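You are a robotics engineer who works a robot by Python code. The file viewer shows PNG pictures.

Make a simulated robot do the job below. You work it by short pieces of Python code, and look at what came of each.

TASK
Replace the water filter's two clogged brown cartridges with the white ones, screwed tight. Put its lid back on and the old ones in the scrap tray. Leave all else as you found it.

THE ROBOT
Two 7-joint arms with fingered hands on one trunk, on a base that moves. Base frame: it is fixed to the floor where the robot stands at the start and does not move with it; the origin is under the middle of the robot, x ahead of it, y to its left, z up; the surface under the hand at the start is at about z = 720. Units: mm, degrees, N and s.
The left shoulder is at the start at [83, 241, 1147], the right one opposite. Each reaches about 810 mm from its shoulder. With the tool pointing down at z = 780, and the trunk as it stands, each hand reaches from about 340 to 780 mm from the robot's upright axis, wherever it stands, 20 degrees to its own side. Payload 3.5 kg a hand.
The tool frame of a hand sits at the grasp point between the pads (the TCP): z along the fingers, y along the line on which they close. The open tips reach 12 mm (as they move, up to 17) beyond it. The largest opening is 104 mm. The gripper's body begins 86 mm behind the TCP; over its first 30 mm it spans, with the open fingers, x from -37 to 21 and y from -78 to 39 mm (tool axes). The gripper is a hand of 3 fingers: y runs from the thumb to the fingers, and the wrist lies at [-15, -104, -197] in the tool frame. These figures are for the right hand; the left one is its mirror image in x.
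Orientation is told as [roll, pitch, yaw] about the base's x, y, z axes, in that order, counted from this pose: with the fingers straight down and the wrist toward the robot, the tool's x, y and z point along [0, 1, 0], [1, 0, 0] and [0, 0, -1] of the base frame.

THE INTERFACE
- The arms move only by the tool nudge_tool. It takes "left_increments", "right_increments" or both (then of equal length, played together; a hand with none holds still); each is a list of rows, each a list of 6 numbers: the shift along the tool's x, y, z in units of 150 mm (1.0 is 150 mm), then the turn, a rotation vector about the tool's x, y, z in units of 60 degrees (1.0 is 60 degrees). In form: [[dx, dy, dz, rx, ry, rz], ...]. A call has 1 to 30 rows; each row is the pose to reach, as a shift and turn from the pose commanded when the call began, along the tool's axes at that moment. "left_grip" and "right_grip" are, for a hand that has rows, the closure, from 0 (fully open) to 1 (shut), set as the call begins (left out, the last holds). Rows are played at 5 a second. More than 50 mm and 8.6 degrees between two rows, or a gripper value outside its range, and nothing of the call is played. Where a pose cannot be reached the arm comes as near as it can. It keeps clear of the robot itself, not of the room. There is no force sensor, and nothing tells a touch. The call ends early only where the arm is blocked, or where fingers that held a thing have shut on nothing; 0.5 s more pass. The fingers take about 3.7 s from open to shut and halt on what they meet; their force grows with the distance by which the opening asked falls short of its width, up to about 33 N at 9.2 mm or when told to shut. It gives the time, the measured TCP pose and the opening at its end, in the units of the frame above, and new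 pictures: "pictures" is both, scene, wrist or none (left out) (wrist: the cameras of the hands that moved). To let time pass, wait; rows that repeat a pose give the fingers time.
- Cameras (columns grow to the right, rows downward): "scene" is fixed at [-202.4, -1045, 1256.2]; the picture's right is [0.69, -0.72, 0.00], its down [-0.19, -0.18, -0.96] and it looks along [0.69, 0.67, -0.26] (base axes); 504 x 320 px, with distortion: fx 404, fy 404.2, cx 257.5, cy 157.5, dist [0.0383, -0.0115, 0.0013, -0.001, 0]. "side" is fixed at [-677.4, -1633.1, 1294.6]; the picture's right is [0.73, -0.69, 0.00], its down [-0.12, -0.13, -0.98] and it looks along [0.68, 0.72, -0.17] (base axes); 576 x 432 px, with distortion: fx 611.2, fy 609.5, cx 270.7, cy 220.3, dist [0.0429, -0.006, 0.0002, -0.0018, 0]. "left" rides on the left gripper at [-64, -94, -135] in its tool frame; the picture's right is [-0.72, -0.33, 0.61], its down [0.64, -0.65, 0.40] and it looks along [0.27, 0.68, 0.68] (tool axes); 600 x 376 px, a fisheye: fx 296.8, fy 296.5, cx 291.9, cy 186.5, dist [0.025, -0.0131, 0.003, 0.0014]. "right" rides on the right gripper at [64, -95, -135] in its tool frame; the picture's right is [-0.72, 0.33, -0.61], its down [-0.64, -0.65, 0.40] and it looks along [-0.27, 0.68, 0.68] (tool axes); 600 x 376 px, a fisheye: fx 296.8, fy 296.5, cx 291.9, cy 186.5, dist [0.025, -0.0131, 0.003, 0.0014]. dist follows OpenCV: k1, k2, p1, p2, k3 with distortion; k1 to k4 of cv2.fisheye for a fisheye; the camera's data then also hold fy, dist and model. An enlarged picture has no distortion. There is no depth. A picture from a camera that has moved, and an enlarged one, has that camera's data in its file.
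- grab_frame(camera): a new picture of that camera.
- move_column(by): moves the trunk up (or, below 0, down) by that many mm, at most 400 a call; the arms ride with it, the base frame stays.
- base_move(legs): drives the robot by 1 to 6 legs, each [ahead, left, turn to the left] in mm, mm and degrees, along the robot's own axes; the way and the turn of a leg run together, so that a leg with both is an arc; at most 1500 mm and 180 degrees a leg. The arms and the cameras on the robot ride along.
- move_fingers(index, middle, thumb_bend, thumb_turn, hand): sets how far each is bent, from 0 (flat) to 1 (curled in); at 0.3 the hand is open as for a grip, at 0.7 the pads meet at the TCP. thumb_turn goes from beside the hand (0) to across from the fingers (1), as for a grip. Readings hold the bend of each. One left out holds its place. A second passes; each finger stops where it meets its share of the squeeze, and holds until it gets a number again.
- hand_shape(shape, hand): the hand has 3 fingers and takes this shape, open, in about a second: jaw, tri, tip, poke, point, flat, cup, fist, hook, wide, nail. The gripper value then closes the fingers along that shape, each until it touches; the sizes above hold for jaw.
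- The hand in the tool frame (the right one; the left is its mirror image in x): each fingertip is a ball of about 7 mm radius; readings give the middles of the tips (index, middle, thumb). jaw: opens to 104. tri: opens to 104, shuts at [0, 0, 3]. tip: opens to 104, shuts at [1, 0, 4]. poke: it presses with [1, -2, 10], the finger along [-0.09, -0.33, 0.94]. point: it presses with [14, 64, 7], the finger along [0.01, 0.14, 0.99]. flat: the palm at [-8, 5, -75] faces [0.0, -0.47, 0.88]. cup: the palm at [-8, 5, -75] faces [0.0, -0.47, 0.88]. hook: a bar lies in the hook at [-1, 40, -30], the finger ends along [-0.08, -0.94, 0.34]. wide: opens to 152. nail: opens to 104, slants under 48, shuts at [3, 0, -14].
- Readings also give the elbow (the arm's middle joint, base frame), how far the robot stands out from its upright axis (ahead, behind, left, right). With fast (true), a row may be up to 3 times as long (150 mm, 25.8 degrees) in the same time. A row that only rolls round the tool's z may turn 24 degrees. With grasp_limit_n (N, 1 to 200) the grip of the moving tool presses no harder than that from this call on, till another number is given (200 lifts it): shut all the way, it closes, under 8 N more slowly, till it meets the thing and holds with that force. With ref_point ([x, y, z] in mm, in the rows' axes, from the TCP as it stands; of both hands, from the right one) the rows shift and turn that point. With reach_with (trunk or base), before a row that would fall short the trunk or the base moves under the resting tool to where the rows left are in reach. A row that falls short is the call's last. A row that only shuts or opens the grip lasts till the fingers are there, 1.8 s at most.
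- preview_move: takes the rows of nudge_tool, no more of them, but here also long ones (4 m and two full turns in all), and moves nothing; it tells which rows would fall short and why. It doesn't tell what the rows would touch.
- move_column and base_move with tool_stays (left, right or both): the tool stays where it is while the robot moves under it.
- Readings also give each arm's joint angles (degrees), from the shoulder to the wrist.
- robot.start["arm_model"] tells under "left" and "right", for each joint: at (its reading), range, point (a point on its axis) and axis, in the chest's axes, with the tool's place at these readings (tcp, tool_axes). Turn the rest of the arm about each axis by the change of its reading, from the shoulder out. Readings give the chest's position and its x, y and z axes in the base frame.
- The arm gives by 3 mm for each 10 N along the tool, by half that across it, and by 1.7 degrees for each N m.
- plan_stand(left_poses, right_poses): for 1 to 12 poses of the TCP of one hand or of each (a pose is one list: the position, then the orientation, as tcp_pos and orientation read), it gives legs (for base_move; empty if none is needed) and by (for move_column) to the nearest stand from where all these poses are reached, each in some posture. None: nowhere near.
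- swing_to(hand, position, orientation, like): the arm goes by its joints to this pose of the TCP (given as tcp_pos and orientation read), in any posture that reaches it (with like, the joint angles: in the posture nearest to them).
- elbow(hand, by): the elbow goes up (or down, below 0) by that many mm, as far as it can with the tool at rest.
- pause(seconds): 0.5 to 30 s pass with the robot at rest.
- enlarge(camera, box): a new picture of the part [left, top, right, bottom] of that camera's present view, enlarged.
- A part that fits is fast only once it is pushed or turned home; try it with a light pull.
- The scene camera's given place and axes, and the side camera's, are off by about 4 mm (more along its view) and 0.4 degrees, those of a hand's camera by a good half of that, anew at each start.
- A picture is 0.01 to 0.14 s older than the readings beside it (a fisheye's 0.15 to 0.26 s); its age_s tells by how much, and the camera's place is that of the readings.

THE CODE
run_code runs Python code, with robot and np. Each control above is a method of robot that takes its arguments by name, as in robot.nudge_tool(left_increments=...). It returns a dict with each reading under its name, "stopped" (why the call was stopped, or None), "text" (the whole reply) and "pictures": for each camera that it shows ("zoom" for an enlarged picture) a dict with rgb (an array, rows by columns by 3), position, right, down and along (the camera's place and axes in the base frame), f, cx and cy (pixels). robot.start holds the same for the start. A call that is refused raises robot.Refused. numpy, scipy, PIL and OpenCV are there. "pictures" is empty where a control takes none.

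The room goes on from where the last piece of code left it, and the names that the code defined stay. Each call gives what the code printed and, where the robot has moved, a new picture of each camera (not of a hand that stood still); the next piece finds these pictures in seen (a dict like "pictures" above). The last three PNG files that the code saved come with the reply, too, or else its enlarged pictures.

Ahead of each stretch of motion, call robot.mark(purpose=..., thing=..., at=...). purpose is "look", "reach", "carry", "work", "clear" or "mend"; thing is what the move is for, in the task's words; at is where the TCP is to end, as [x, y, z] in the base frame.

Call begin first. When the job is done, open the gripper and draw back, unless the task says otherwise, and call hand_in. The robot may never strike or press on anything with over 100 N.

Request:
begin()

```text
The code runs in /workdir/runs/start0.
time_s: 0.0
left_tcp_pos: [521.3, 73.0, 1180.1]
left_orientation: [0.0, -0.1, 0.0]
left_opening: 103.7
left_shape: jaw
left_bend: [0.3, 0.3, 0.3, 0.97]
left_fingertips: [[-5.9, 57.5, 2.5], [11.9, 58.7, 4.4], [0.0, -58.9, 1.9]]
left_joint angles: [109.1, 17.3, -55.5, 95.4, 63.1, -115.2, 63.7]
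left_elbow: [372.9, 306.9, 1211.8]
right_tcp_pos: [437.4, -387.0, 1267.1]
right_orientation: [0.0, 0.0, -0.1]
right_opening: 103.6
right_shape: jaw
right_bend: [0.3, 0.3, 0.3, 0.97]
right_fingertips: [[6.3, 57.9, 3.2], [-10.8, 59.1, 4.6], [-1.3, -58.9, 1.4]]
right_joint angles: [125.6, 63.7, -54.8, 95.2, -93.2, 115.2, -150.8]
right_elbow: [215.9, -499.2, 1229.1]
trunk travel left (down, up): [-245.0, 509.0]
robot x, y, heading: [-2.1, -1.2, 0.4]
stands out: [598.0, 240.0, 378.0, 571.0]
chest position: [63.0, 0.4, 1151.2]
chest axes: [[0.9844, 0.0, -0.1759], [0.0, 1.0, 0.0], [0.1759, 0.0, 0.9844]]
at 0 s; pictures: scene, right, left, side
```

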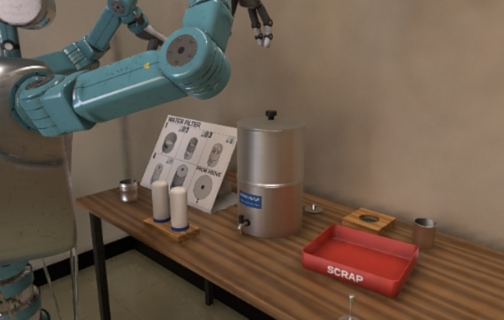

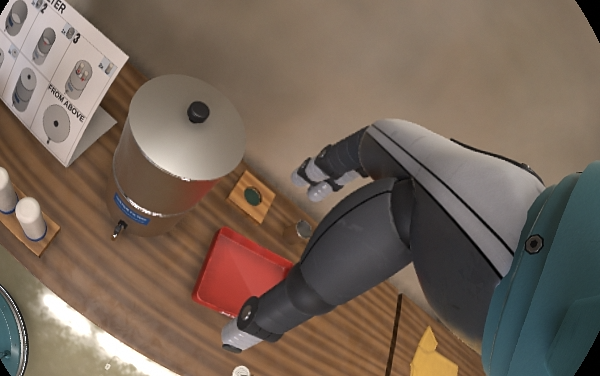

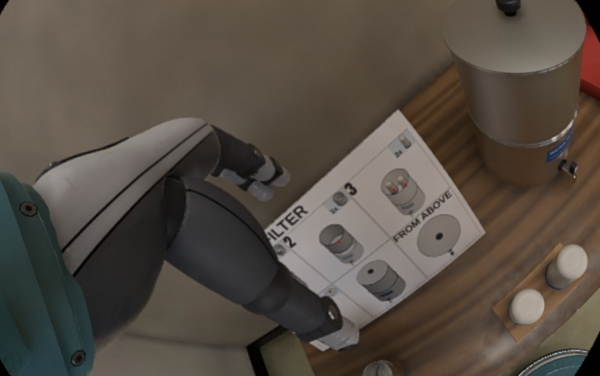

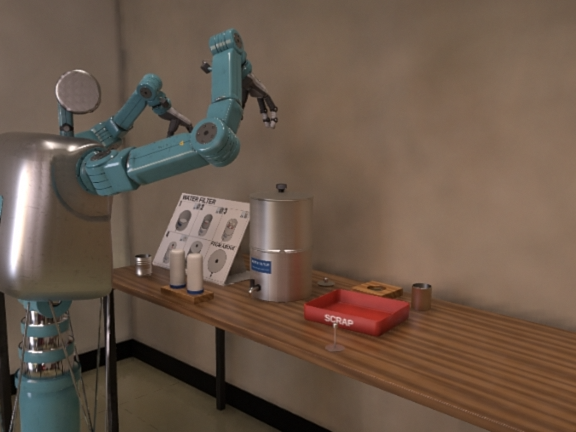

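```python
from PIL import Image
import cv2
print(robot.start.keys())
print({k:(v if k!='rgb' else v.shape) for k,v in robot.start['pictures']['left'].items()})
print(robot.start['arm_model'])
def save(p,name):
    Image.fromarray(p['rgb']).save(name)
z=robot.enlarge(camera='scene',box=[135,105,255,225]); save(z['pictures']['zoom'],'a.png')
print({k:(v if k!='rgb' else v.shape) for k,v in z['pictures']['zoom'].items()})
z=robot.enlarge(camera='left',box=[300,120,490,320]); save(z['pictures']['zoom'],'b.png')
z=robot.enlarge(camera='right',box=[0,0,150,170]); save(z['pictures']['zoom'],'c.png')
```

```text
dict_keys(['stopped', 'text', 'time_s', 'left_tcp_pos', 'left_orientation', 'left_opening', 'left_shape', 'left_bend', 'left_fingertips', 'left_joint angles', 'left_elbow', 'right_tcp_pos', 'right_orientation', 'right_opening', 'right_shape', 'right_bend', 'right_fingertips', 'right_joint angles', 'right_elbow', 'trunk travel left (down, up)', 'robot x, y, heading', 'stands out', 'chest position', 'chest axes', 'pictures', 'arm_model'])
{'position': array([ 427.1,    6.2, 1314.4]), 'right': array([-0.3261, -0.7196, -0.6131]), 'down': array([-0.6521,  0.6407, -0.4052]), 'along': array([ 0.6844,  0.2676, -0.6782]), 'f': 296.8, 'cx': 291.9, 'cy': 186.5, 'fy': 296.5, 'dist': array([ 0.025 , -0.0131,  0.003 ,  0.0014]), 'model': 'fisheye', 'age_s': 0.213, 'rgb': (376, 600, 3)}
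{'left': {'at': [109.15, 17.27, -55.54, 95.37, 63.06, -115.17, 63.74], 'range': [[-66.0, 170.0], [-23.0, 147.0], [-147.0, 147.0], [2.0, 144.0], [-164.0, 164.0], [-115.0, 115.0], [-172.0, 172.0]], 'point': [[20.0, 173.5, 0.0], [20.0, 240.5, 0.0], [101.6, 267.4, 28.3], [293.4, 307.4, 112.1], [315.8, 241.5, 174.7], [308.5, 87.9, 285.0], [348.8, 87.9, 247.6]], 'axis': [[0.0, -1.0, 0.0], [-0.328, 0.0, 0.9447], [-0.9021, -0.2969, -0.3132], [0.4291, -0.5404, -0.7238], [0.039, 0.8116, -0.5829], [-0.61, -0.4426, -0.6572], [-0.7329, -0.0001, 0.6804]], 'slides': [False, False, False, False, False, False, False], 'tcp': [446.0, 72.8, 109.2], 'tool_axes': [[-0.0002, 1.0, 0.0], [0.9844, 0.0002, 0.1759], [0.1759, 0.0, -0.9844]]}, 'right': {'at': [125.62, 63.67, -54.78, 95.2, -93.18, 115.16, -150.76], 'range': [[-66.0, 170.0], [-23.0, 147.0], [-147.0, 147.0], [2.0, 144.0], [-164.0, 164.0], [-115.0, 115.0], [-172.0, 172.0]], 'point': [[20.0, -173.5, 0.0], [20.0, -240.5, 0.0], [52.6, -321.6, 23.4], [136.2, -500.4, 103.6], [167.3, -485.7, 190.7], [210.0, -402.0, 355.0], [250.3, -402.0, 317.6]], 'axis': [[0.0, -1.0, 0.0], [0.5824, 0.0, -0.8129], [0.3606, -0.8963, 0.2583], [-0.896, -0.2558, 0.3631], [0.2256, 0.4421, 0.8681], [-0.3323, 0.8726, -0.358], [0.733, 0.0, -0.6803]], 'slides': [False, False, False, False, False, False, False], 'tcp': [347.5, -386.9, 179.3], 'tool_axes': [[0.0, 1.0, 0.0001], [0.9844, 0.0, 0.176], [0.176, 0.0001, -0.9844]]}}
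{'position': array([ -202.4, -1045. ,  1256.2]), 'right': array([ 0.6938, -0.7202,  0.    ]), 'down': array([-0.1906, -0.1836, -0.9643]), 'along': array([ 0.6945,  0.669 , -0.2647]), 'f': 1075.1, 'cx': 417.5, 'cy': 139.5, 'age_s': 0.042, 'rgb': (319, 504, 3)}
at 0 s; pictures: a.png, b.png, c.png
```

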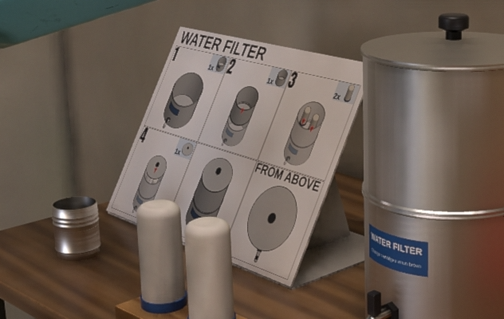

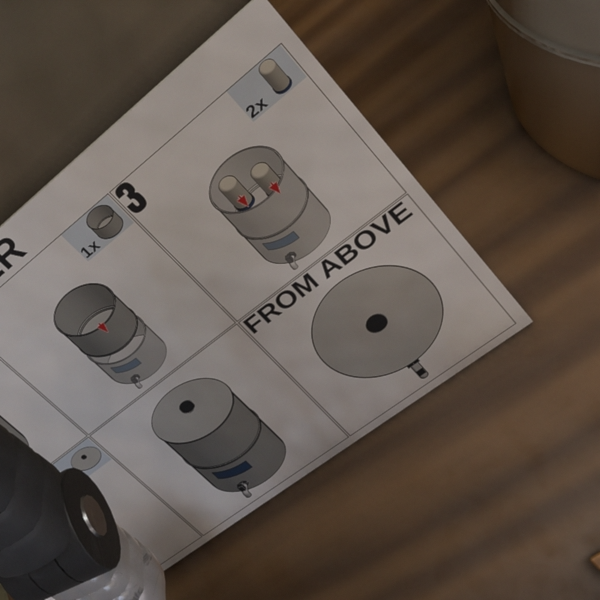

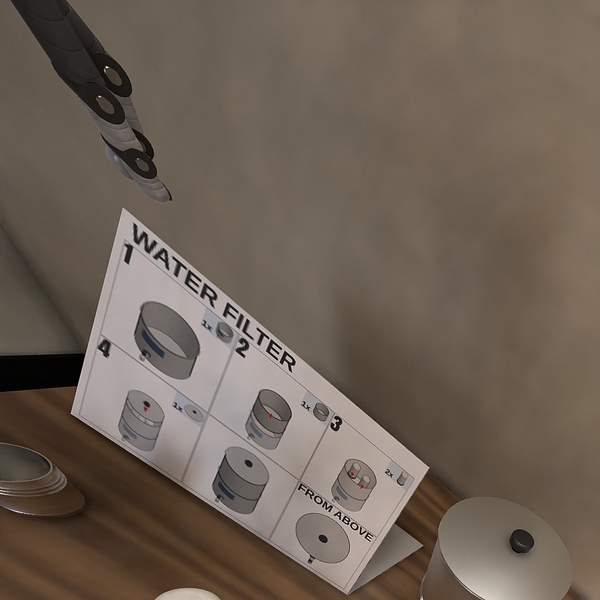

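```python
Z={}
def zoom(cam,box,name):
    z=robot.enlarge(camera=cam,box=box); p=z['pictures']['zoom']; Z[name]=p; save(p,name+'.png')
    print(name,{k:(v if k!='rgb' else v.shape) for k,v in p.items()}); return p
zoom('scene',[230,100,310,245],'s_f')
zoom('side',[235,175,330,310],'d_f')
zoom('right',[100,65,260,250],'r_f')
```

```text
s_f {'position': array([ -202.4, -1045. ,  1256.2]), 'right': array([ 0.6938, -0.7202,  0.    ]), 'down': array([-0.1906, -0.1836, -0.9643]), 'along': array([ 0.6945,  0.669 , -0.2647]), 'f': 890.5, 'cx': 224.3, 'cy': 126.5, 'age_s': 0.042, 'rgb': (319, 504, 3)}
d_f {'position': array([ -677.4, -1633.1,  1294.6]), 'right': array([ 0.7275, -0.6862,  0.    ]), 'down': array([-0.1184, -0.1256, -0.985 ]), 'along': array([ 0.6759,  0.7165, -0.1726]), 'f': 1965.6, 'cx': 249.9, 'cy': 146.0, 'age_s': 0.094, 'rgb': (435, 576, 3)}
r_f {'position': array([ 342.3, -323.8, 1402. ]), 'right': array([ 0.3272, -0.719 ,  0.6132]), 'down': array([-0.6527, -0.6412, -0.4035]), 'along': array([ 0.6833, -0.2682, -0.6791]), 'f': 791.8, 'cx': 658.7, 'cy': 400.6, 'age_s': 0.199, 'rgb': (600, 600, 3)}
at 0 s; pictures: s_f.png, d_f.png, r_f.png
```

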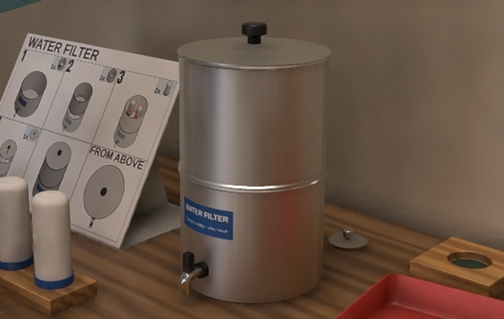

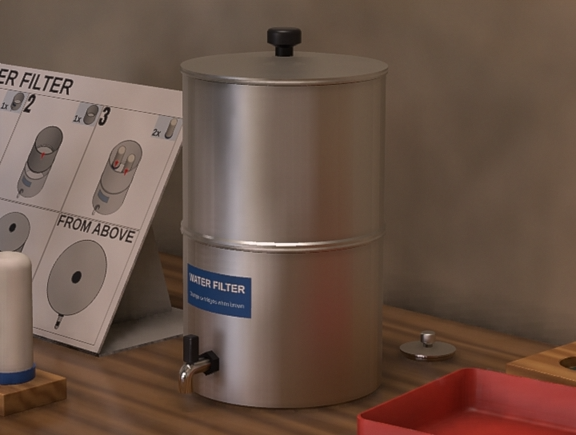

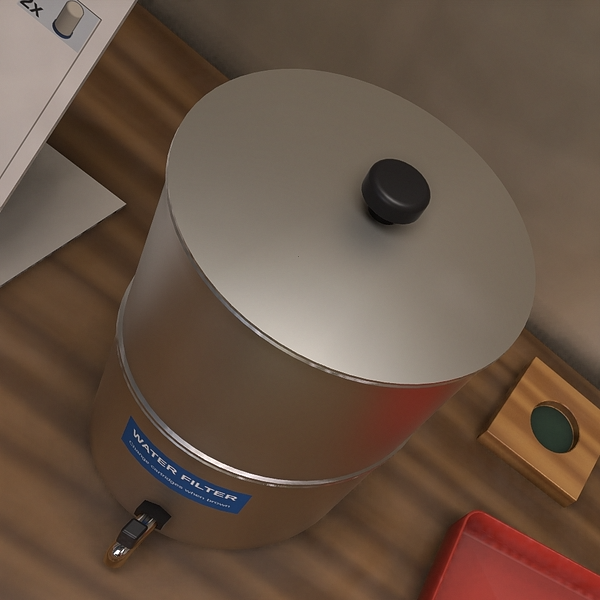

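```python
zoom('scene',[138,178,202,242],'s_c')
zoom('side',[155,240,220,305],'d_c')
zoom('left',[485,235,600,345],'l_c')
```

```text
s_c {'position': array([ -202.4, -1045. ,  1256.2]), 'right': array([ 0.6938, -0.7202,  0.    ]), 'down': array([-0.1906, -0.1836, -0.9643]), 'along': array([ 0.6945,  0.669 , -0.2647]), 'f': 2019.7, 'cx': 687.6, 'cy': -101.9, 'age_s': 0.042, 'rgb': (319, 504, 3)}
d_c {'position': array([ -677.4, -1633.1,  1294.6]), 'right': array([ 0.7275, -0.6862,  0.    ]), 'down': array([-0.1184, -0.1256, -0.985 ]), 'along': array([ 0.6759,  0.7165, -0.1726]), 'f': 4087.8, 'cx': 843.1, 'cy': -132.1, 'age_s': 0.094, 'rgb': (435, 576, 3)}
l_c {'position': array([ 427.1,    6.2, 1314.4]), 'right': array([-0.3261, -0.7196, -0.6131]), 'down': array([-0.6521,  0.6407, -0.4052]), 'along': array([ 0.6844,  0.2676, -0.6782]), 'f': 307.2, 'cx': -58.9, 'cy': -58.9, 'age_s': 0.213, 'rgb': (600, 600, 3)}
at 0 s; pictures: s_c.png, d_c.png, l_c.png
```

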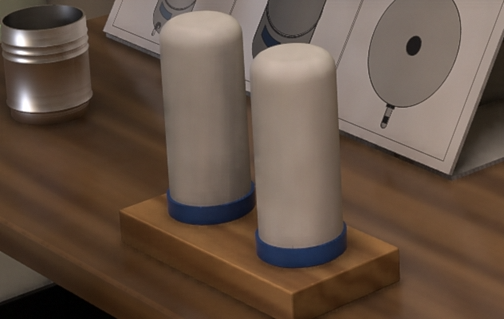

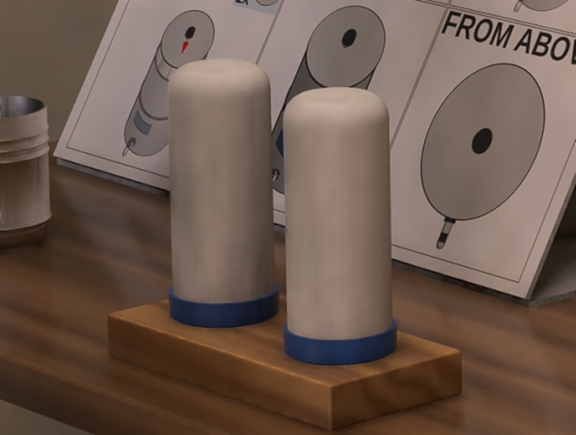

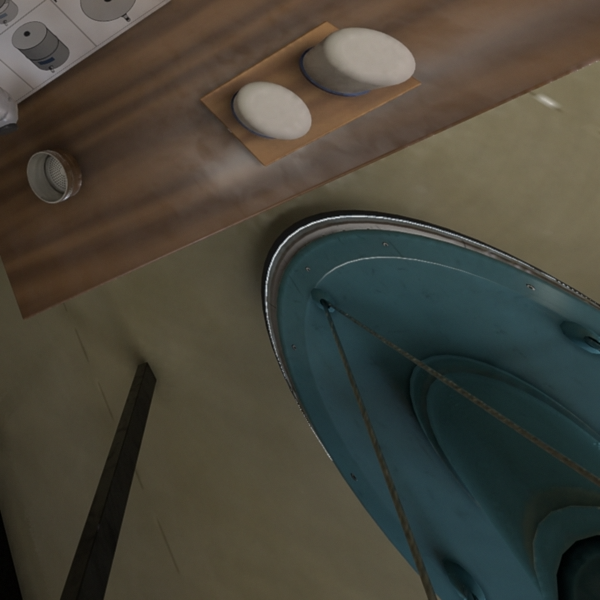

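```python
from scipy.spatial.transform import Rotation as Rot
from scipy.optimize import least_squares
def camR(p): 
    M=np.array([p['right'],p['down'],p['along']],float).T
    u,s,vt=np.linalg.svd(M); return u@vt
def ray(p,uv):
    K=np.array([[p['f'],0,p['cx']],[0,p.get('fy',p['f']),p['cy']],[0,0,1.]])
    pt=np.array([[uv]],float)
    if 'dist' in p and p.get('model')=='fisheye':
        x=(uv[0]-p['cx'])/p['f']; y=(uv[1]-p['cy'])/p['fy']; td=np.hypot(x,y); t=td; k=p['dist']
        for i in range(30):
            f=t*(1+k[0]*t**2+k[1]*t**4+k[2]*t**6+k[3]*t**8)-td
            t-=f/(1+3*k[0]*t**2+5*k[1]*t**4+7*k[2]*t**6+9*k[3]*t**8)
        d=np.array([np.sin(t)*x/max(td,1e-9),np.sin(t)*y/max(td,1e-9),np.cos(t)])
    else:
        if 'dist' in p: n=cv2.undistortPoints(pt,K,np.array(p['dist'],float))[0,0]
        else: n=[(uv[0]-p['cx'])/p['f'],(uv[1]-p['cy'])/p['f']]
        d=np.array([n[0],n[1],1.])
    d=camR(p)@d; return np.array(p['position'],float),d/np.linalg.norm(d)
def proj(p,X):
    X=np.atleast_2d(np.array(X,float)); c=(X-p['position'])@camR(p)
    K=np.array([[p['f'],0,p['cx']],[0,p.get('fy',p['f']),p['cy']],[0,0,1.]])
    if 'dist' in p and p.get('model')=='fisheye':
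        r=np.hypot(c[:,0],c[:,1]); t=np.arctan2(r,c[:,2]); k=p['dist']
        td=t*(1+k[0]*t**2+k[1]*t**4+k[2]*t**6+k[3]*t**8)
        return np.c_[p['cx']+p['f']*td*c[:,0]/r,p['cy']+p['fy']*td*c[:,1]/r]
    D=np.array(p['dist'],float) if 'dist' in p else np.zeros(5)
    return cv2.projectPoints(c,np.zeros(3),np.zeros(3),K,D)[0][:,0]
def tri(obs):
    A=np.zeros((3,3));b=np.zeros(3);R=[]
    for p,uv in obs:
        o,d=ray(p,uv);M=np.eye(3)-np.outer(d,d);A+=M;b+=M@o;R.append((o,M))
    X=np.linalg.solve(A,b); return X.round(1),[round(float(np.linalg.norm(M@(X-o))),1) for o,M in R]
def onz(p,uv,z):
    o,d=ray(p,uv); return (o+d*(z-o[2])/d[2]).round(1)
P0=robot.start['pictures']
print(P0['scene'].keys(),P0['scene'].get('model'))
print('knob top',tri([(Z['s_f'],(254,25)),(Z['d_f'],(284,30.5)),(Z['r_f'],(399,183))]))
print('cart A(left) top',tri([(Z['s_c'],(199,20)),(Z['d_c'],(218,66)),(Z['l_c'],(275,111))]))
print('cart B top',tri([(Z['s_c'],(293,53)),(Z['d_c'],(336,95)),(Z['l_c'],(372,56))]))
print('holder near corner top',tri([(Z['s_c'],(293,292)),(Z['d_c'],(332,385)),(Z['l_c'],(421,83))]))
print('holder far right corner top',tri([(Z['s_c'],(399,249)),(Z['d_c'],(461,350)),(Z['l_c'],(328,22))]))
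print('holder near left corner top',tri([(Z['s_c'],(120,210)),(Z['d_c'],(108,315)),(Z['l_c'],(264,166))]))
print('holder far right corner bot',tri([(Z['s_c'],(399,279)),(Z['d_c'],(461,393))]))
zoom('scene',[290,200,450,320],'s_t')
zoom('side',[295,270,445,360],'d_t')
zoom('right',[180,160,330,330],'r_t')
```

```text
dict_keys(['position', 'right', 'down', 'along', 'f', 'cx', 'cy', 'fy', 'dist', 'model', 'age_s', 'rgb']) radial
knob top (array([ 663.9, -262.5, 1074.2]), [1.7, 1.9, 0.2])
cart A(left) top (array([418. , -39.2, 864.9]), [2.3, 2.7, 0.5])
cart B top (array([ 422.7, -127.2,  864.8]), [2.6, 2.6, 0.2])
holder near corner top (array([ 386.8, -168.8,  742.4]), [2.0, 2.9, 1.1])
holder far right corner top (array([ 463.8, -165.7,  742. ]), [1.8, 2.8, 1.1])
holder near left corner top (array([3.783e+02, 3.000e-01, 7.417e+02]), [2.7, 3.6, 1.3])
holder far right corner bot (array([ 478.4, -144.9,  711.8]), [1.7, 1.7])
s_t {'position': array([ -202.4, -1045. ,  1256.2]), 'right': array([ 0.6938, -0.7202,  0.    ]), 'down': array([-0.1906, -0.1836, -0.9643]), 'along': array([ 0.6945,  0.669 , -0.2647]), 'f': 1080.9, 'cx': -47.2, 'cy': -112.6, 'age_s': 0.042, 'rgb': (319, 504, 3)}
d_t {'position': array([ -677.4, -1633.1,  1294.6]), 'right': array([ 0.7275, -0.6862,  0.    ]), 'down': array([-0.1184, -0.1256, -0.985 ]), 'along': array([ 0.6759,  0.7165, -0.1726]), 'f': 2353.0, 'cx': -93.8, 'cy': -147.1, 'age_s': 0.094, 'rgb': (435, 576, 3)}
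r_t {'position': array([ 342.3, -323.8, 1402. ]), 'right': array([ 0.3272, -0.719 ,  0.6132]), 'down': array([-0.6527, -0.6412, -0.4035]), 'along': array([ 0.6833, -0.2682, -0.6791]), 'f': 931.9, 'cx': 434.5, 'cy': 87.2, 'age_s': 0.199, 'rgb': (600, 600, 3)}
at 0 s; pictures: s_t.png, d_t.png, r_t.png
```

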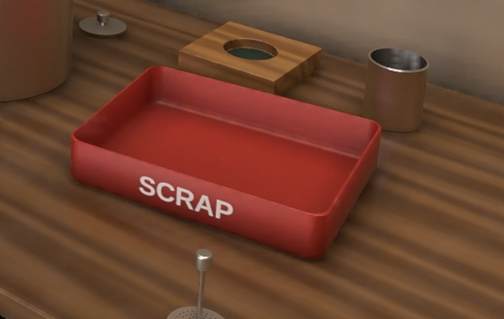

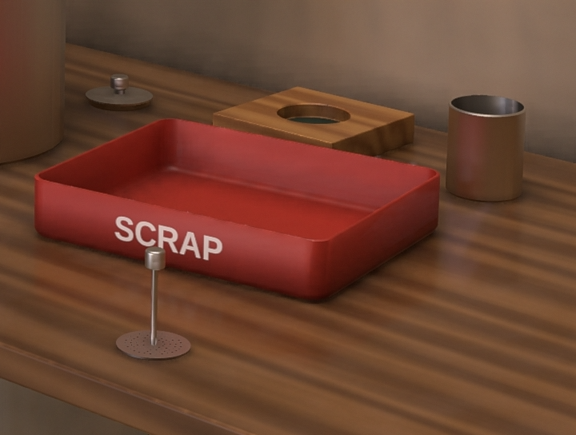

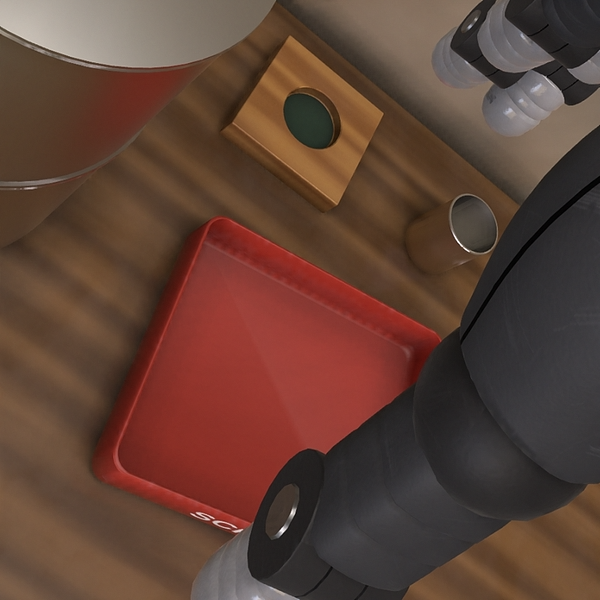

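```python
def ortho(p,z,xr=(250,1100),yr=(-1000,400),s=0.7):
    xs=np.arange(xr[1],xr[0],-1/s); ys=np.arange(yr[1],yr[0],-1/s)
    Y,X=np.meshgrid(ys,xs); pts=np.c_[X.ravel(),Y.ravel(),np.full(X.size,z)]
    uv=proj(p,pts).astype(np.float32)
    im=cv2.remap(p['rgb'],uv[:,0].reshape(X.shape),uv[:,1].reshape(X.shape),cv2.INTER_CUBIC).copy()
    for x in range(int(np.ceil(xr[0]/100))*100,xr[1],100):
        r=int((xr[1]-x)*s); cv2.line(im,(0,r),(im.shape[1],r),(90,160,90),1); cv2.putText(im,str(x),(2,r-2),0,0.4,(255,255,0))
    for y in range(int(np.ceil(yr[0]/100))*100,yr[1],100):
        c=int((yr[1]-y)*s); cv2.line(im,(c,0),(c,im.shape[0]),(90,160,90),1); cv2.putText(im,str(y),(c+2,12),0,0.4,(255,255,0))
    return im
for c in ['scene','right','left']:
    Image.fromarray(ortho(P0[c],720)).save('o_'+c+'.png')
print('tray corners top',tri([(Z['s_t'],(157,66)),(Z['d_t'],(165,119)),(Z['r_t'],(215,217))]))
for uv in [(72,137),(157,66),(380,123),(322,215)]: print(onz(Z['s_t'],uv,765))
print('plunger',tri([(Z['s_t'],(204,252)),(Z['d_t'],(155,250))]))
```

```text
tray corners top (array([ 716. , -460.4,  763.7]), [3.0, 3.1, 0.2])
[ 530.3 -493.5  765. ]
[ 717.5 -462.7  765. ]
[ 756.6 -688.8  765. ]
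[ 568.2 -721.   765. ]
plunger (array([ 431.1, -692.1,  782.9]), [1.0, 1.0])
at 0 s; pictures: o_scene.png, o_right.png, o_left.png
```

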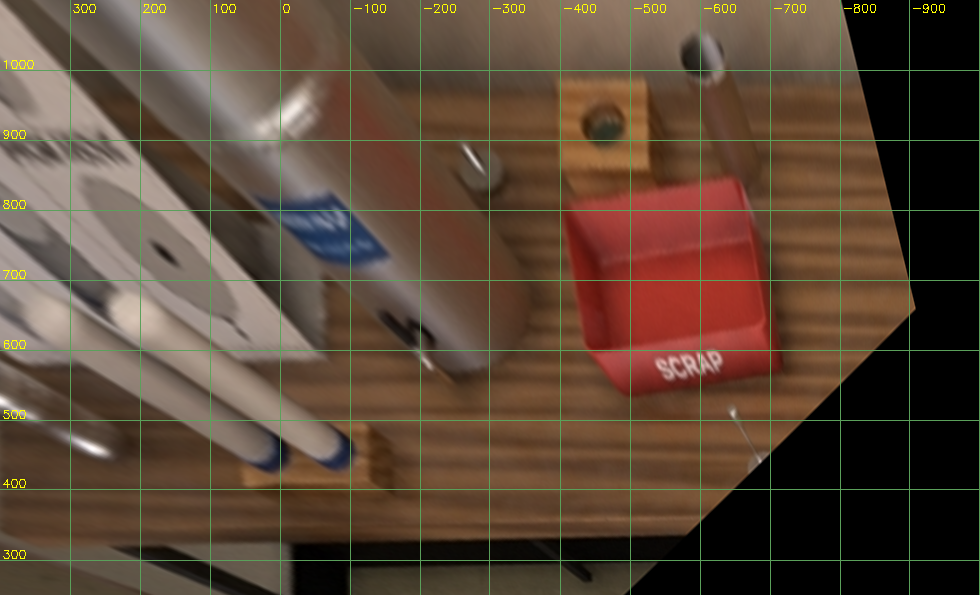

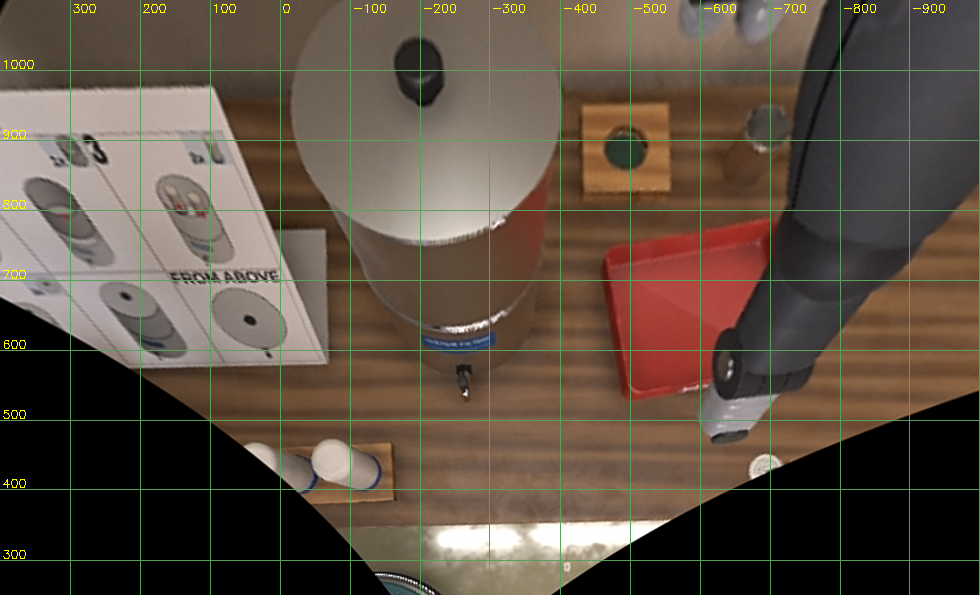

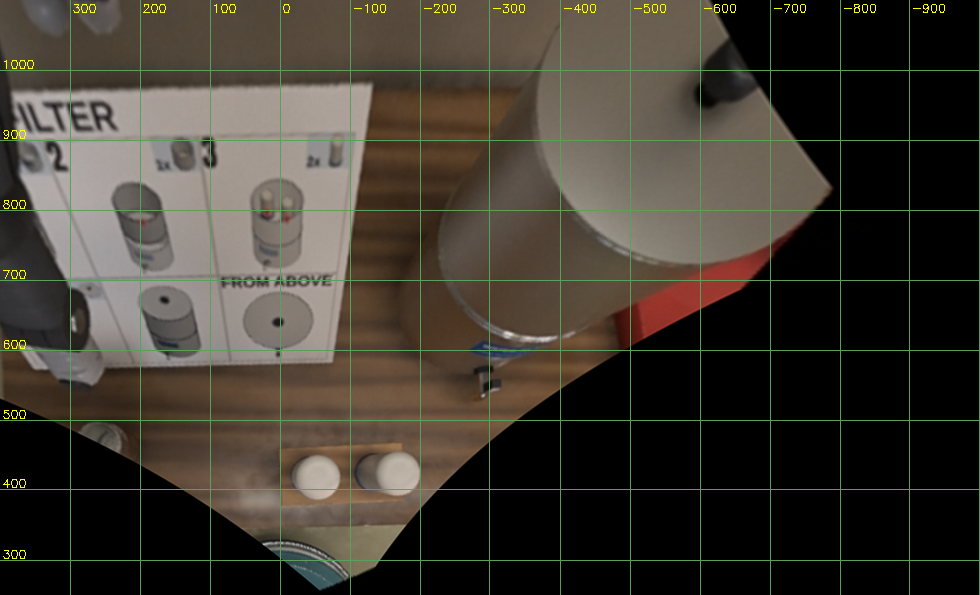

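```python
def circ(c,r,n=360):
    t=np.linspace(0,2*np.pi,n,endpoint=False); return np.c_[c[0]+r*np.cos(t),c[1]+r*np.sin(t),np.full(n,c[2])]
def fitcirc(obs,x0,fix=None):
    fix=fix or {}
    idx=[i for i in range(4) if i not in fix]
    def full(v):
        x=np.array(x0,float); x[idx]=v
        for k in fix:x[k]=fix[k]
        return x
    def res(v):
        x=full(v);out=[]
        for p,pts in obs:
            uv=proj(p,circ(x[:3],x[3],720))
            for q in pts:
                d=np.linalg.norm(uv-q,axis=1);i=d.argmin();t=uv[(i+1)%720]-uv[i-1];t/=np.linalg.norm(t)
                out.append((q[0]-uv[i,0])*t[1]-(q[1]-uv[i,1])*t[0])
        return out
    r=least_squares(res,np.array(x0,float)[idx],diff_step=1e-4); return full(r.x).round(1),np.round(r.fun,1)
def overlay(p,curves,name,scale=2,crop=None):
    im=cv2.resize(p['rgb'],None,fx=scale,fy=scale,interpolation=cv2.INTER_CUBIC)
    for c in curves:
        for q in proj(p,c):
            if np.all(np.abs(q)<5000): cv2.circle(im,(int(round((q[0]+.5)*scale-.5)),int(round((q[1]+.5)*scale-.5))),1,(0,255,0),-1)
    if crop: im=im[crop[1]*scale:crop[3]*scale,crop[0]*scale:crop[2]*scale]
    Image.fromarray(im).save(name)
lid,r=fitcirc([(Z['r_f'],[(167,170),(190,108),(240,76),(300,69),(380,87),(460,137),(515,202),(535,270),(520,335),(470,374),(400,384),(300,356),(230,306),(180,232)]),
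 (Z['s_f'],[(178,51),(331,53),(255,67),(220,38.5),(290,39)]),(Z['d_f'],[(181,66),(388,67),(285,82),(240,53.5),(330,54)])],[664,-262,1040,100])
print(lid,r)
cs=[circ(lid[:3],lid[3],90),circ([lid[0],lid[1],720],96,90),circ([lid[0],lid[1],1073],17,30),circ([lid[0],lid[1],1060],17,30),circ([lid[0],lid[1],880],99,90)]
for k in ['s_f','d_f','r_f']: overlay(Z[k],cs,'ov_'+k+'.png')
```

```text
[ 664.4 -263.6 1039.5  102.9] [ 0.2 -0.4 -0.1  0.3 -0.2  0.2 -1.1  0.2 -0.6  0.1  0.3 -0.2 -0.6  0.9
  1.7  0.4 -0.2 -0.9 -1.1 -1.2  2.4 -2.4  0.3  0.8]
at 0 s; pictures: ov_s_f.png, ov_d_f.png, ov_r_f.png
```

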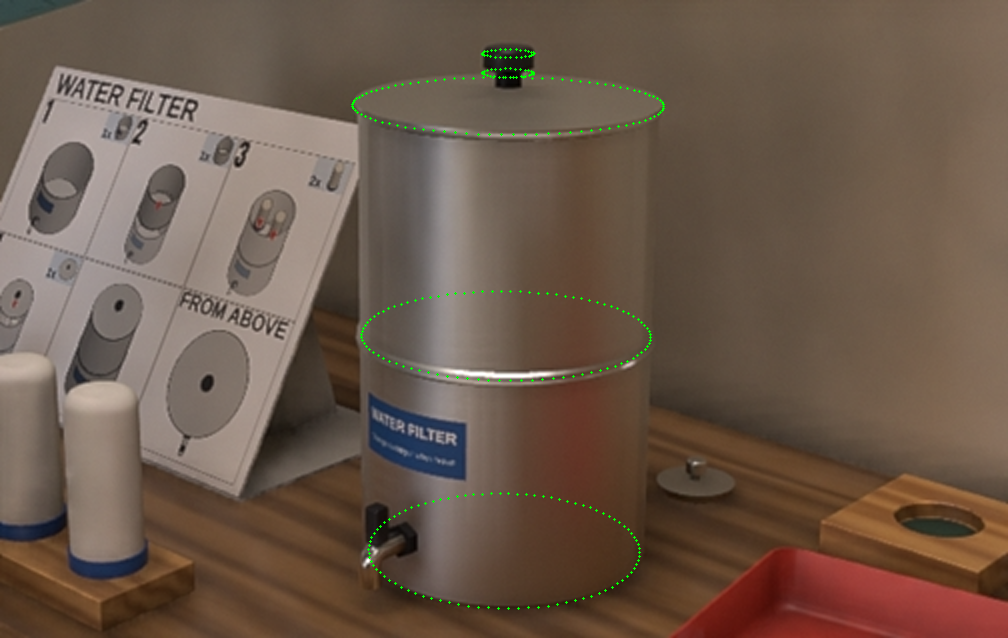

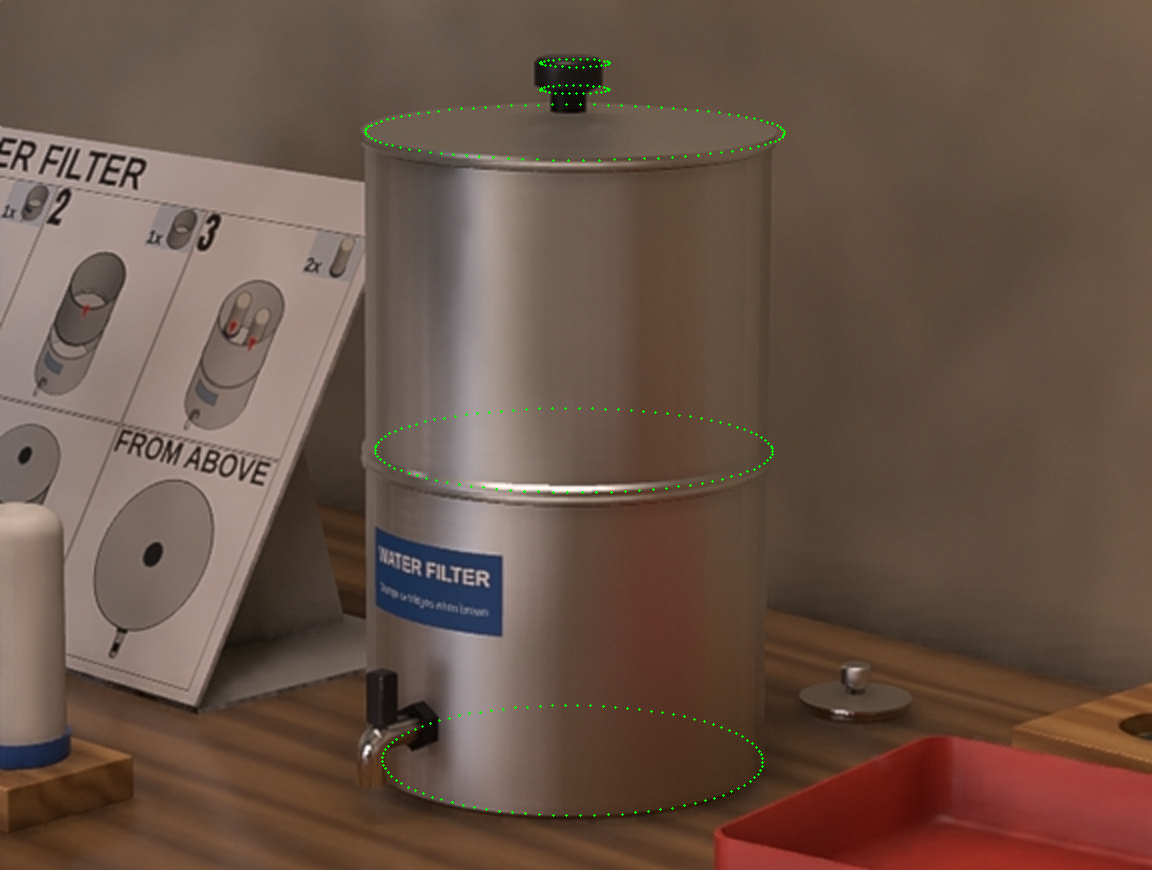

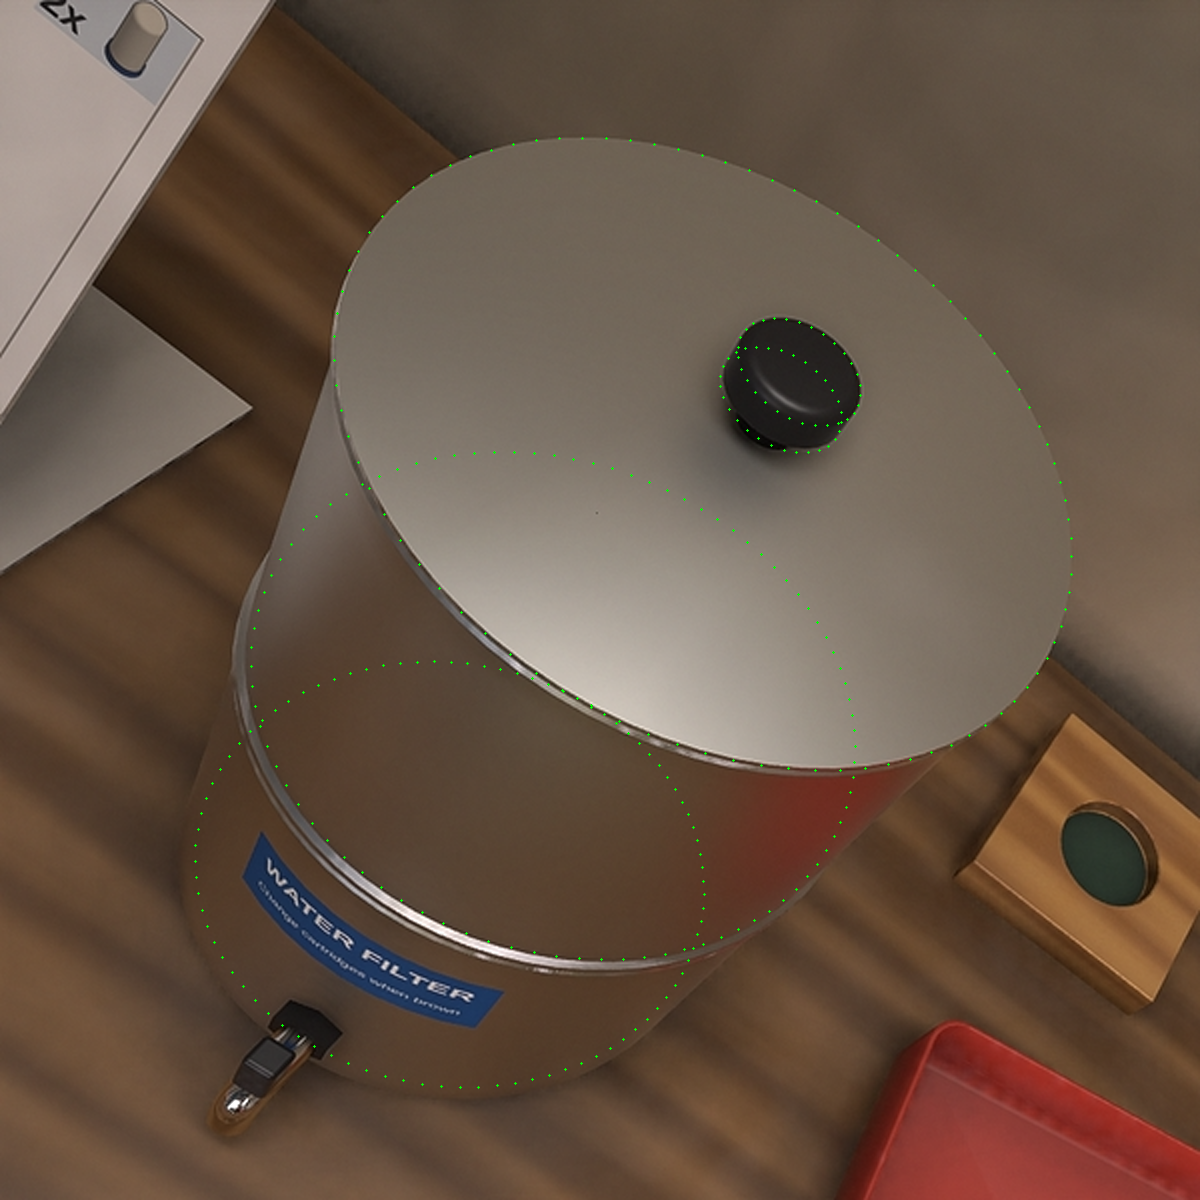

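```python
zoom('side',[225,60,305,140],'d_h')
zoom('scene',[225,0,295,55],'s_h')
R0=np.array([[0,1,0],[1,0,0],[0,0,-1.]]).T
def Rof(o): return Rot.from_euler('xyz',o,degrees=True).as_matrix()@R0
AM=robot.start['arm_model']
def fk(h,q,st,full=False):
    m=AM[h];R=np.eye(3);t=np.zeros(3);pts=[]
    for i in range(7):
        a=np.array(m['axis'][i]);a=a/np.linalg.norm(a);p=np.array(m['point'][i])
        pts.append(R@p+t)
        Ri=Rot.from_rotvec(a*np.radians(q[i]-m['at'][i])).as_matrix()
        t=t+R@(p-Ri@p);R=R@Ri
    C=np.array(st['chest axes']).T;c=np.array(st['chest position'])
    P=C@(R@np.array(m['tcp'])+t)+c;Rt=C@R@np.array(m['tool_axes']).T
    if full: return P,Rt,np.array([C@p+c for p in pts])
    return P,Rt
S=robot.start
print(fk('right',S['right_joint angles'],S,True))
def ik(h,P,R,q0,st,w=0.02):
    rg=np.array(AM[h]['range']);q0=np.clip(q0,rg[:,0]+.01,rg[:,1]-.01)
    def res(q):
        p,r=fk(h,q,st); return np.r_[p-P,np.degrees(Rot.from_matrix(r@R.T).as_rotvec())*3,w*(q-q0)]
    r=least_squares(res,q0,bounds=(rg[:,0],rg[:,1])); return r.x,np.linalg.norm(r.fun[:6])
CMD={h:(np.array(S[h+'_tcp_pos'],float),Rof(S[h+'_orientation'])) for h in ['left','right']}
def rows_of(h,poses):
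    p0,r0=CMD[h];return [list(map(float,np.r_[r0.T@(np.array(p)-p0)/150,np.degrees(Rot.from_matrix(r0.T@r).as_rotvec())/60])) for p,r in poses]
def prev(h,wps):
    r=robot.preview_move(**{h+'_increments':rows_of(h,[(w[:3],Rof(w[3:])) for w in wps])});print(r['text']);return r
prev('right',[[664,-263,1150,0,0,0],[664,-263,1071,0,0,0],[664,-263,1130,0,0,0],[458,-390,1120,0,0,0],[458,-390,900,0,0,0],[458,-390,760,0,0,0]])
for sg in (1,-1):
    prev('right',[[664,-263,1150,0,0,0],[664,-263,990,0,0,0]]+[[664,-263,990,0,0,sg*a] for a in range(15,166,15)])
```

```text
d_h {'position': array([ -677.4, -1633.1,  1294.6]), 'right': array([ 0.7275, -0.6862,  0.    ]), 'down': array([-0.1184, -0.1256, -0.985 ]), 'along': array([ 0.6759,  0.7165, -0.1726]), 'f': 3330.4, 'cx': 318.7, 'cy': 873.6, 'age_s': 0.094, 'rgb': (435, 576, 3)}
s_h {'position': array([ -202.4, -1045. ,  1256.2]), 'right': array([ 0.6938, -0.7202,  0.    ]), 'down': array([-0.1906, -0.1836, -0.9643]), 'along': array([ 0.6945,  0.669 , -0.2647]), 'f': 2363.8, 'cx': 237.1, 'cy': 917.3, 'age_s': 0.042, 'rgb': (319, 504, 3)}
(array([ 436.52661547, -386.85617825, 1266.27100976]), array([[ 4.88347466e-04,  1.00000113e+00, -1.01896346e-03],
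       [ 9.99999681e-01, -4.71407117e-04, -6.37227554e-04],
       [-6.39274177e-04, -1.01866316e-03, -1.00000105e+00]]), array([[  82.688     , -173.1       , 1147.682     ],
       [  82.688     , -240.1       , 1147.682     ],
       [ 118.86319488, -321.22100026, 1164.95171785],
       [ 215.2122861 , -500.07846146, 1229.11626465],
       [ 261.20906039, -485.41011298, 1309.35784296],
       [ 332.29051522, -401.76159392, 1463.5439828 ],
       [ 365.33408895, -401.80956385, 1419.60172429]]))
every row is in reach
right fingertips at the last pose, as now bent (base frame): [[516.0, -384.0, 756.0], [517.0, -401.0, 755.0], [399.0, -390.0, 757.0]]
right hand would fall short: row 4, 5, 6, 7, 8, 9, 10, 11, 12, 13 (row 4: joint 7 at its end (1 is at the shoulder); short by 1.0 mm and 7.0 degrees; no clear posture reaches the last pose from here; it does with the base 200.0 mm ahead and 0.0 to the left; with reach_with the robot looks for a place from which the rows are in reach)
right fingertips at the last pose, as now bent (base frame): [[606.0, -253.0, 986.0], [609.0, -237.0, 985.0], [720.0, -278.0, 987.0]]
right hand would fall short: row 9, 10, 11, 12, 13 (row 9: the arm is stretched; short by 2.0 mm and 8.0 degrees; no clear posture reaches the last pose from here; it does with the base 200.0 mm ahead and 0.0 to the left; with reach_with the robot looks for a place from which the rows are in reach)
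right fingertips at the last pose, as now bent (base frame): [[609.0, -283.0, 986.0], [604.0, -267.0, 985.0], [720.0, -247.0, 987.0]]
at 0 s; pictures: scene, side, d_h.png, s_h.png
```

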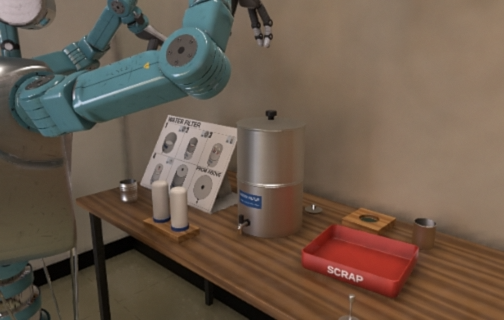

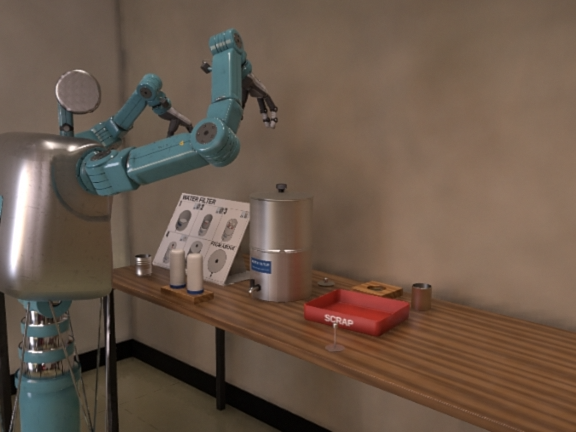

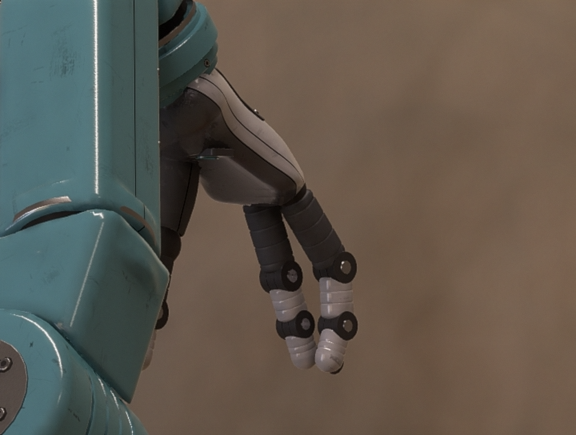

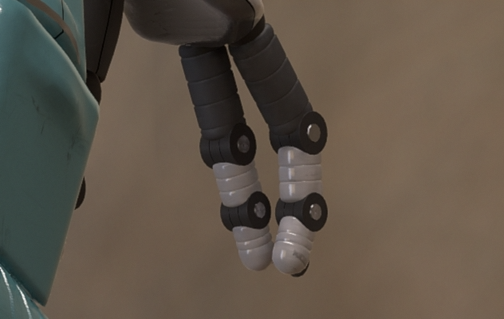

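```python
np.set_printoptions(suppress=True,precision=1,linewidth=170)
q=np.array(S['right_joint angles'])
for s in np.linspace(0,1,8):
    P=np.array(S['right_tcp_pos'])*(1-s)+s*np.array([664,-263,1120]);q,e=ik('right',P,Rof([0,0,0]),q,S)
qa=q.copy();print(qa,e)
qb=qa.copy();qb[4]+=180;qb[5]*=-1;qb[6]+=180;qb,e=ik('right',P,Rof([0,0,0]),qb,S);print(qb,e)
for s in np.linspace(0,1,11):
    p,r=fk('right',np.array(S['right_joint angles'])*(1-s)+s*qb,S);print(p,r[:,2].round(2)*10)
for q0 in (qa,qb):
  for sg in (1,-1):
    q=q0.copy()
    for a in range(0,121,20):
        q,e=ik('right',np.array([664,-263,990]),Rof([0,0,sg*a]),q,S);print(sg*a,q,round(e,1))
```

```text
[ 108.    36.1  -68.5   70.3 -112.9   85.2 -149.3] 0.0026089758471296762
[108.   36.1 -68.5  70.3  67.1 -85.2  30.7] 3.63760597712742e-06
[ 436.5 -386.9 1266.3] [ -0.  -0. -10.]
[ 466.7 -280.6 1295.7] [ 0.2  4.7 -8.8]
[ 469.4 -195.  1360.1] [-1.   8.7 -4.9]
[ 472.  -157.3 1447.4] [-2.2  9.7  1. ]
[ 500.5 -173.  1527.5] [-1.4  7.3  6.7]
[ 562.9 -224.6 1566. ] [1.6 2.6 9.5]
[ 644.2 -282.8 1541.1] [ 5.6 -2.   8. ]
[ 714.7 -320.8 1455.5] [ 8.4 -4.7  2.9]
[ 746.7 -325.8 1334.1] [ 8.1 -4.6 -3.5]
[ 727.6 -301.5 1212. ] [ 4.9 -2.6 -8.3]
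[ 664. -263. 1120.] [ -0.   0. -10.]
0 [  93.8   41.7  -72.1   80.5 -119.5   73.  -141.9] 0.0
20 [  91.9   42.5  -68.    75.  -106.9   67.7 -169.5] 0.0
40 [ 115.3   46.4 -107.7   83.   -90.1   45.3 -172. ] 40.5
60 [ 133.3   41.6 -138.3   92.9  -90.    22.  -172. ] 84.7
80 [ 136.3   40.2 -147.    97.6 -104.6    9.  -172. ] 121.1
100 [ 102.    16.6 -147.     2.  -164.   -97.9 -109. ] 53.3
120 [ 101.9   16.3 -147.     2.  -164.  -103.5 -123.6] 77.0
0 [  93.8   41.7  -72.1   80.5 -119.5   73.  -141.9] 0.0
-20 [  95.    37.6  -74.    80.6 -128.5   83.5 -119.8] 0.0
-40 [  96.2   31.3  -75.4   75.4 -133.4   94.8 -102.4] 0.0
-60 [  97.3   23.5  -75.9   64.6 -135.7  104.4  -88.4] 0.0
-80 [  98.8   13.8  -75.8   46.8 -137.1  110.5  -77.7] 0.0
-100 [ 102.7   -2.7  -76.2   11.4 -138.4  107.   -73.5] 5.4
-120 [ 102.8   -1.9  -73.9   11.3 -135.8  112.1  -56. ] 26.9
0 [ 93.8  41.7 -72.1  80.5  60.5 -73.   38.2] 0.0
20 [ 91.9  42.5 -68.   75.   73.1 -67.7  10.5] 0.0
40 [ 90.8  39.3 -62.8  64.   85.9 -70.5 -19.7] 0.0
60 [ 93.   31.8 -59.1  45.7  94.4 -80.3 -49.6] 0.0
80 [101.2  17.2 -58.5  11.5  95.7 -92.4 -84. ] 6.5
100 [ 101.5   16.2  -58.9   11.3   95.   -98.5 -100.4] 27.9
120 [ 102.3   14.5  -62.2   11.3   93.8 -104.4 -117.2] 46.3
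0 [ 93.8  41.7 -72.1  80.5  60.5 -73.   38.2] 0.0
-20 [ 95.   37.6 -74.   80.6  51.5 -83.6  60.2] 0.0
-40 [ 96.2  31.3 -75.4  75.4  46.6 -94.8  77.7] 0.0
-60 [  97.3   23.5  -75.9   64.6   44.2 -104.4   91.6] 0.0
-80 [  98.8   13.8  -75.8   46.8   42.9 -110.5  102.3] 0.0
-100 [ 102.7   -2.7  -76.3   11.4   41.7 -107.   106.5] 5.4
-120 [ 102.8   -1.9  -73.8   11.3   44.  -112.1  123.9] 26.9
at 0 s; pictures: none, as the robot has not moved
```

```python
from scipy.spatial.transform import Slerp
from scipy.ndimage import gaussian_filter1d
def ori(R): return Rot.from_matrix(R@R0.T).as_euler('xyz',degrees=True)
def cmd(h): return np.r_[CMD[h][0],ori(CMD[h][1])]
def plan(h,wps,v=35,w=7,blend=0,n=None):
    W=np.array([cmd(h)]+[list(x) for x in wps],float)
    L=np.maximum(np.linalg.norm(np.diff(W[:,:3],axis=0),axis=1)/v,np.linalg.norm(np.diff(W[:,3:],axis=0),axis=1)/w)+1e-6
    s=np.r_[0,np.cumsum(L)];N=600;u=np.linspace(0,s[-1],N)
    D=np.array([np.interp(u,s,W[:,k]) for k in range(6)]).T
    if blend and len(wps)>1:
        sg=blend/v/s[-1]*N;pad=min(int(4*sg)+1,N-1)
        E=np.r_[2*D[0]-D[pad:0:-1],D,2*D[-1]-D[-2:-pad-2:-1]];D=gaussian_filter1d(E,sg,axis=0,mode='nearest')[pad:pad+N];D[-1]=W[-1]
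    if n is None: n=max(1,int(np.ceil(s[-1]+(1.0 if s[-1]>1.5 else 0))))
    st=np.ones(n)
    if n>2: st[0]=.55;st[-1]=.45
    t=np.cumsum(st)/st.sum()*s[-1]
    return [(x[:3],Rof(x[3:])) for x in np.array([np.interp(t,u,D[:,k]) for k in range(6)]).T]
LAST=S
def show(r,h):
    print(h,'t',r['time_s'],'stop',r['stopped'],'| cmd',cmd(h),'| pos',r[h+'_tcp_pos'],r[h+'_orientation'],'open',r[h+'_opening'],'tips',r[h+'_fingertips'],'q',r[h+'_joint angles'])
def go(h,wps,grip=None,v=35,w=7,blend=0,n=None,hold=0,**kw):
    global LAST
    poses=plan(h,wps,v,w,blend,n);poses+= [poses[-1]]*hold
    assert len(poses)<=30,len(poses)
    a={h+'_increments':rows_of(h,poses)}
    if grip is not None:a[h+'_grip']=float(grip)
    r=robot.nudge_tool(**a,**kw);LAST=r
    if r['stopped']:
        print(r['text']);CMD[h]=(np.array(r[h+'_tcp_pos'],float),Rof(r[h+'_orientation']));raise RuntimeError('stopped: '+str(r['stopped']))
    CMD[h]=(np.array(poses[-1][0]),poses[-1][1]);show(r,h);return r
def grip(h,g,hold=0,**kw): return go(h,[cmd(h)],grip=g,n=1,hold=hold,**kw)
robot.mark(purpose='reach',thing='lid',at=[664,-262,1071])
r=go('right',[[640,-275,1160,0,0,0],[664,-262,1110,0,0,0]],grip=0.35,blend=20)
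print(r['text'])
```

```text
right t 2.5 stop None | cmd [ 664. -262. 1110.    0.    0.    0.] | pos [663.9, -261.3, 1107.8] [0.0, 0.0, -0.1] open 68.5 tips [[5.4, 40.5, 3.7], [-11.4, 41.2, 3.6], [0.1, -42.0, 2.6]] q [110.5, 37.6, -75.4, 71.8, -109.2, 81.5, -147.1]
time_s: 2.5
left_tcp_pos: [521.2, 72.9, 1180.2]
left_orientation: [0.0, -0.1, 0.0]
left_opening: 103.7
left_shape: jaw
left_bend: [0.3, 0.3, 0.3, 0.97]
left_fingertips: [[-5.9, 57.5, 2.5], [11.9, 58.7, 4.4], [0.0, -58.9, 1.9]]
left_joint angles: [109.3, 17.2, -55.5, 95.3, 63.1, -115.2, 63.7]
left_elbow: [373.9, 309.0, 1207.0]
right_tcp_pos: [663.9, -261.3, 1107.8]
right_orientation: [0.0, 0.0, -0.1]
right_opening: 68.5
right_shape: jaw
right_bend: [0.44, 0.44, 0.44, 0.99]
right_fingertips: [[5.4, 40.5, 3.7], [-11.4, 41.2, 3.6], [0.1, -42.0, 2.6]]
right_joint angles: [110.5, 37.6, -75.4, 71.8, -109.2, 81.5, -147.1]
right_elbow: [333.3, -401.7, 1199.0]
right joints allow a turn about the tool's z of: [80.0, -20.0]
trunk travel left (down, up): [-245.0, 509.0]
robot x, y, heading: [-2.1, -1.2, 0.4]
stands out: [734.0, 240.0, 378.0, 474.0]
chest position: [63.8, 0.3, 1149.6]
chest axes: [[0.9843, 0.0, -0.1766], [0.0, 1.0, 0.0], [0.1766, 0.0, 0.9843]]
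at 3 s; pictures: scene, right, side
```

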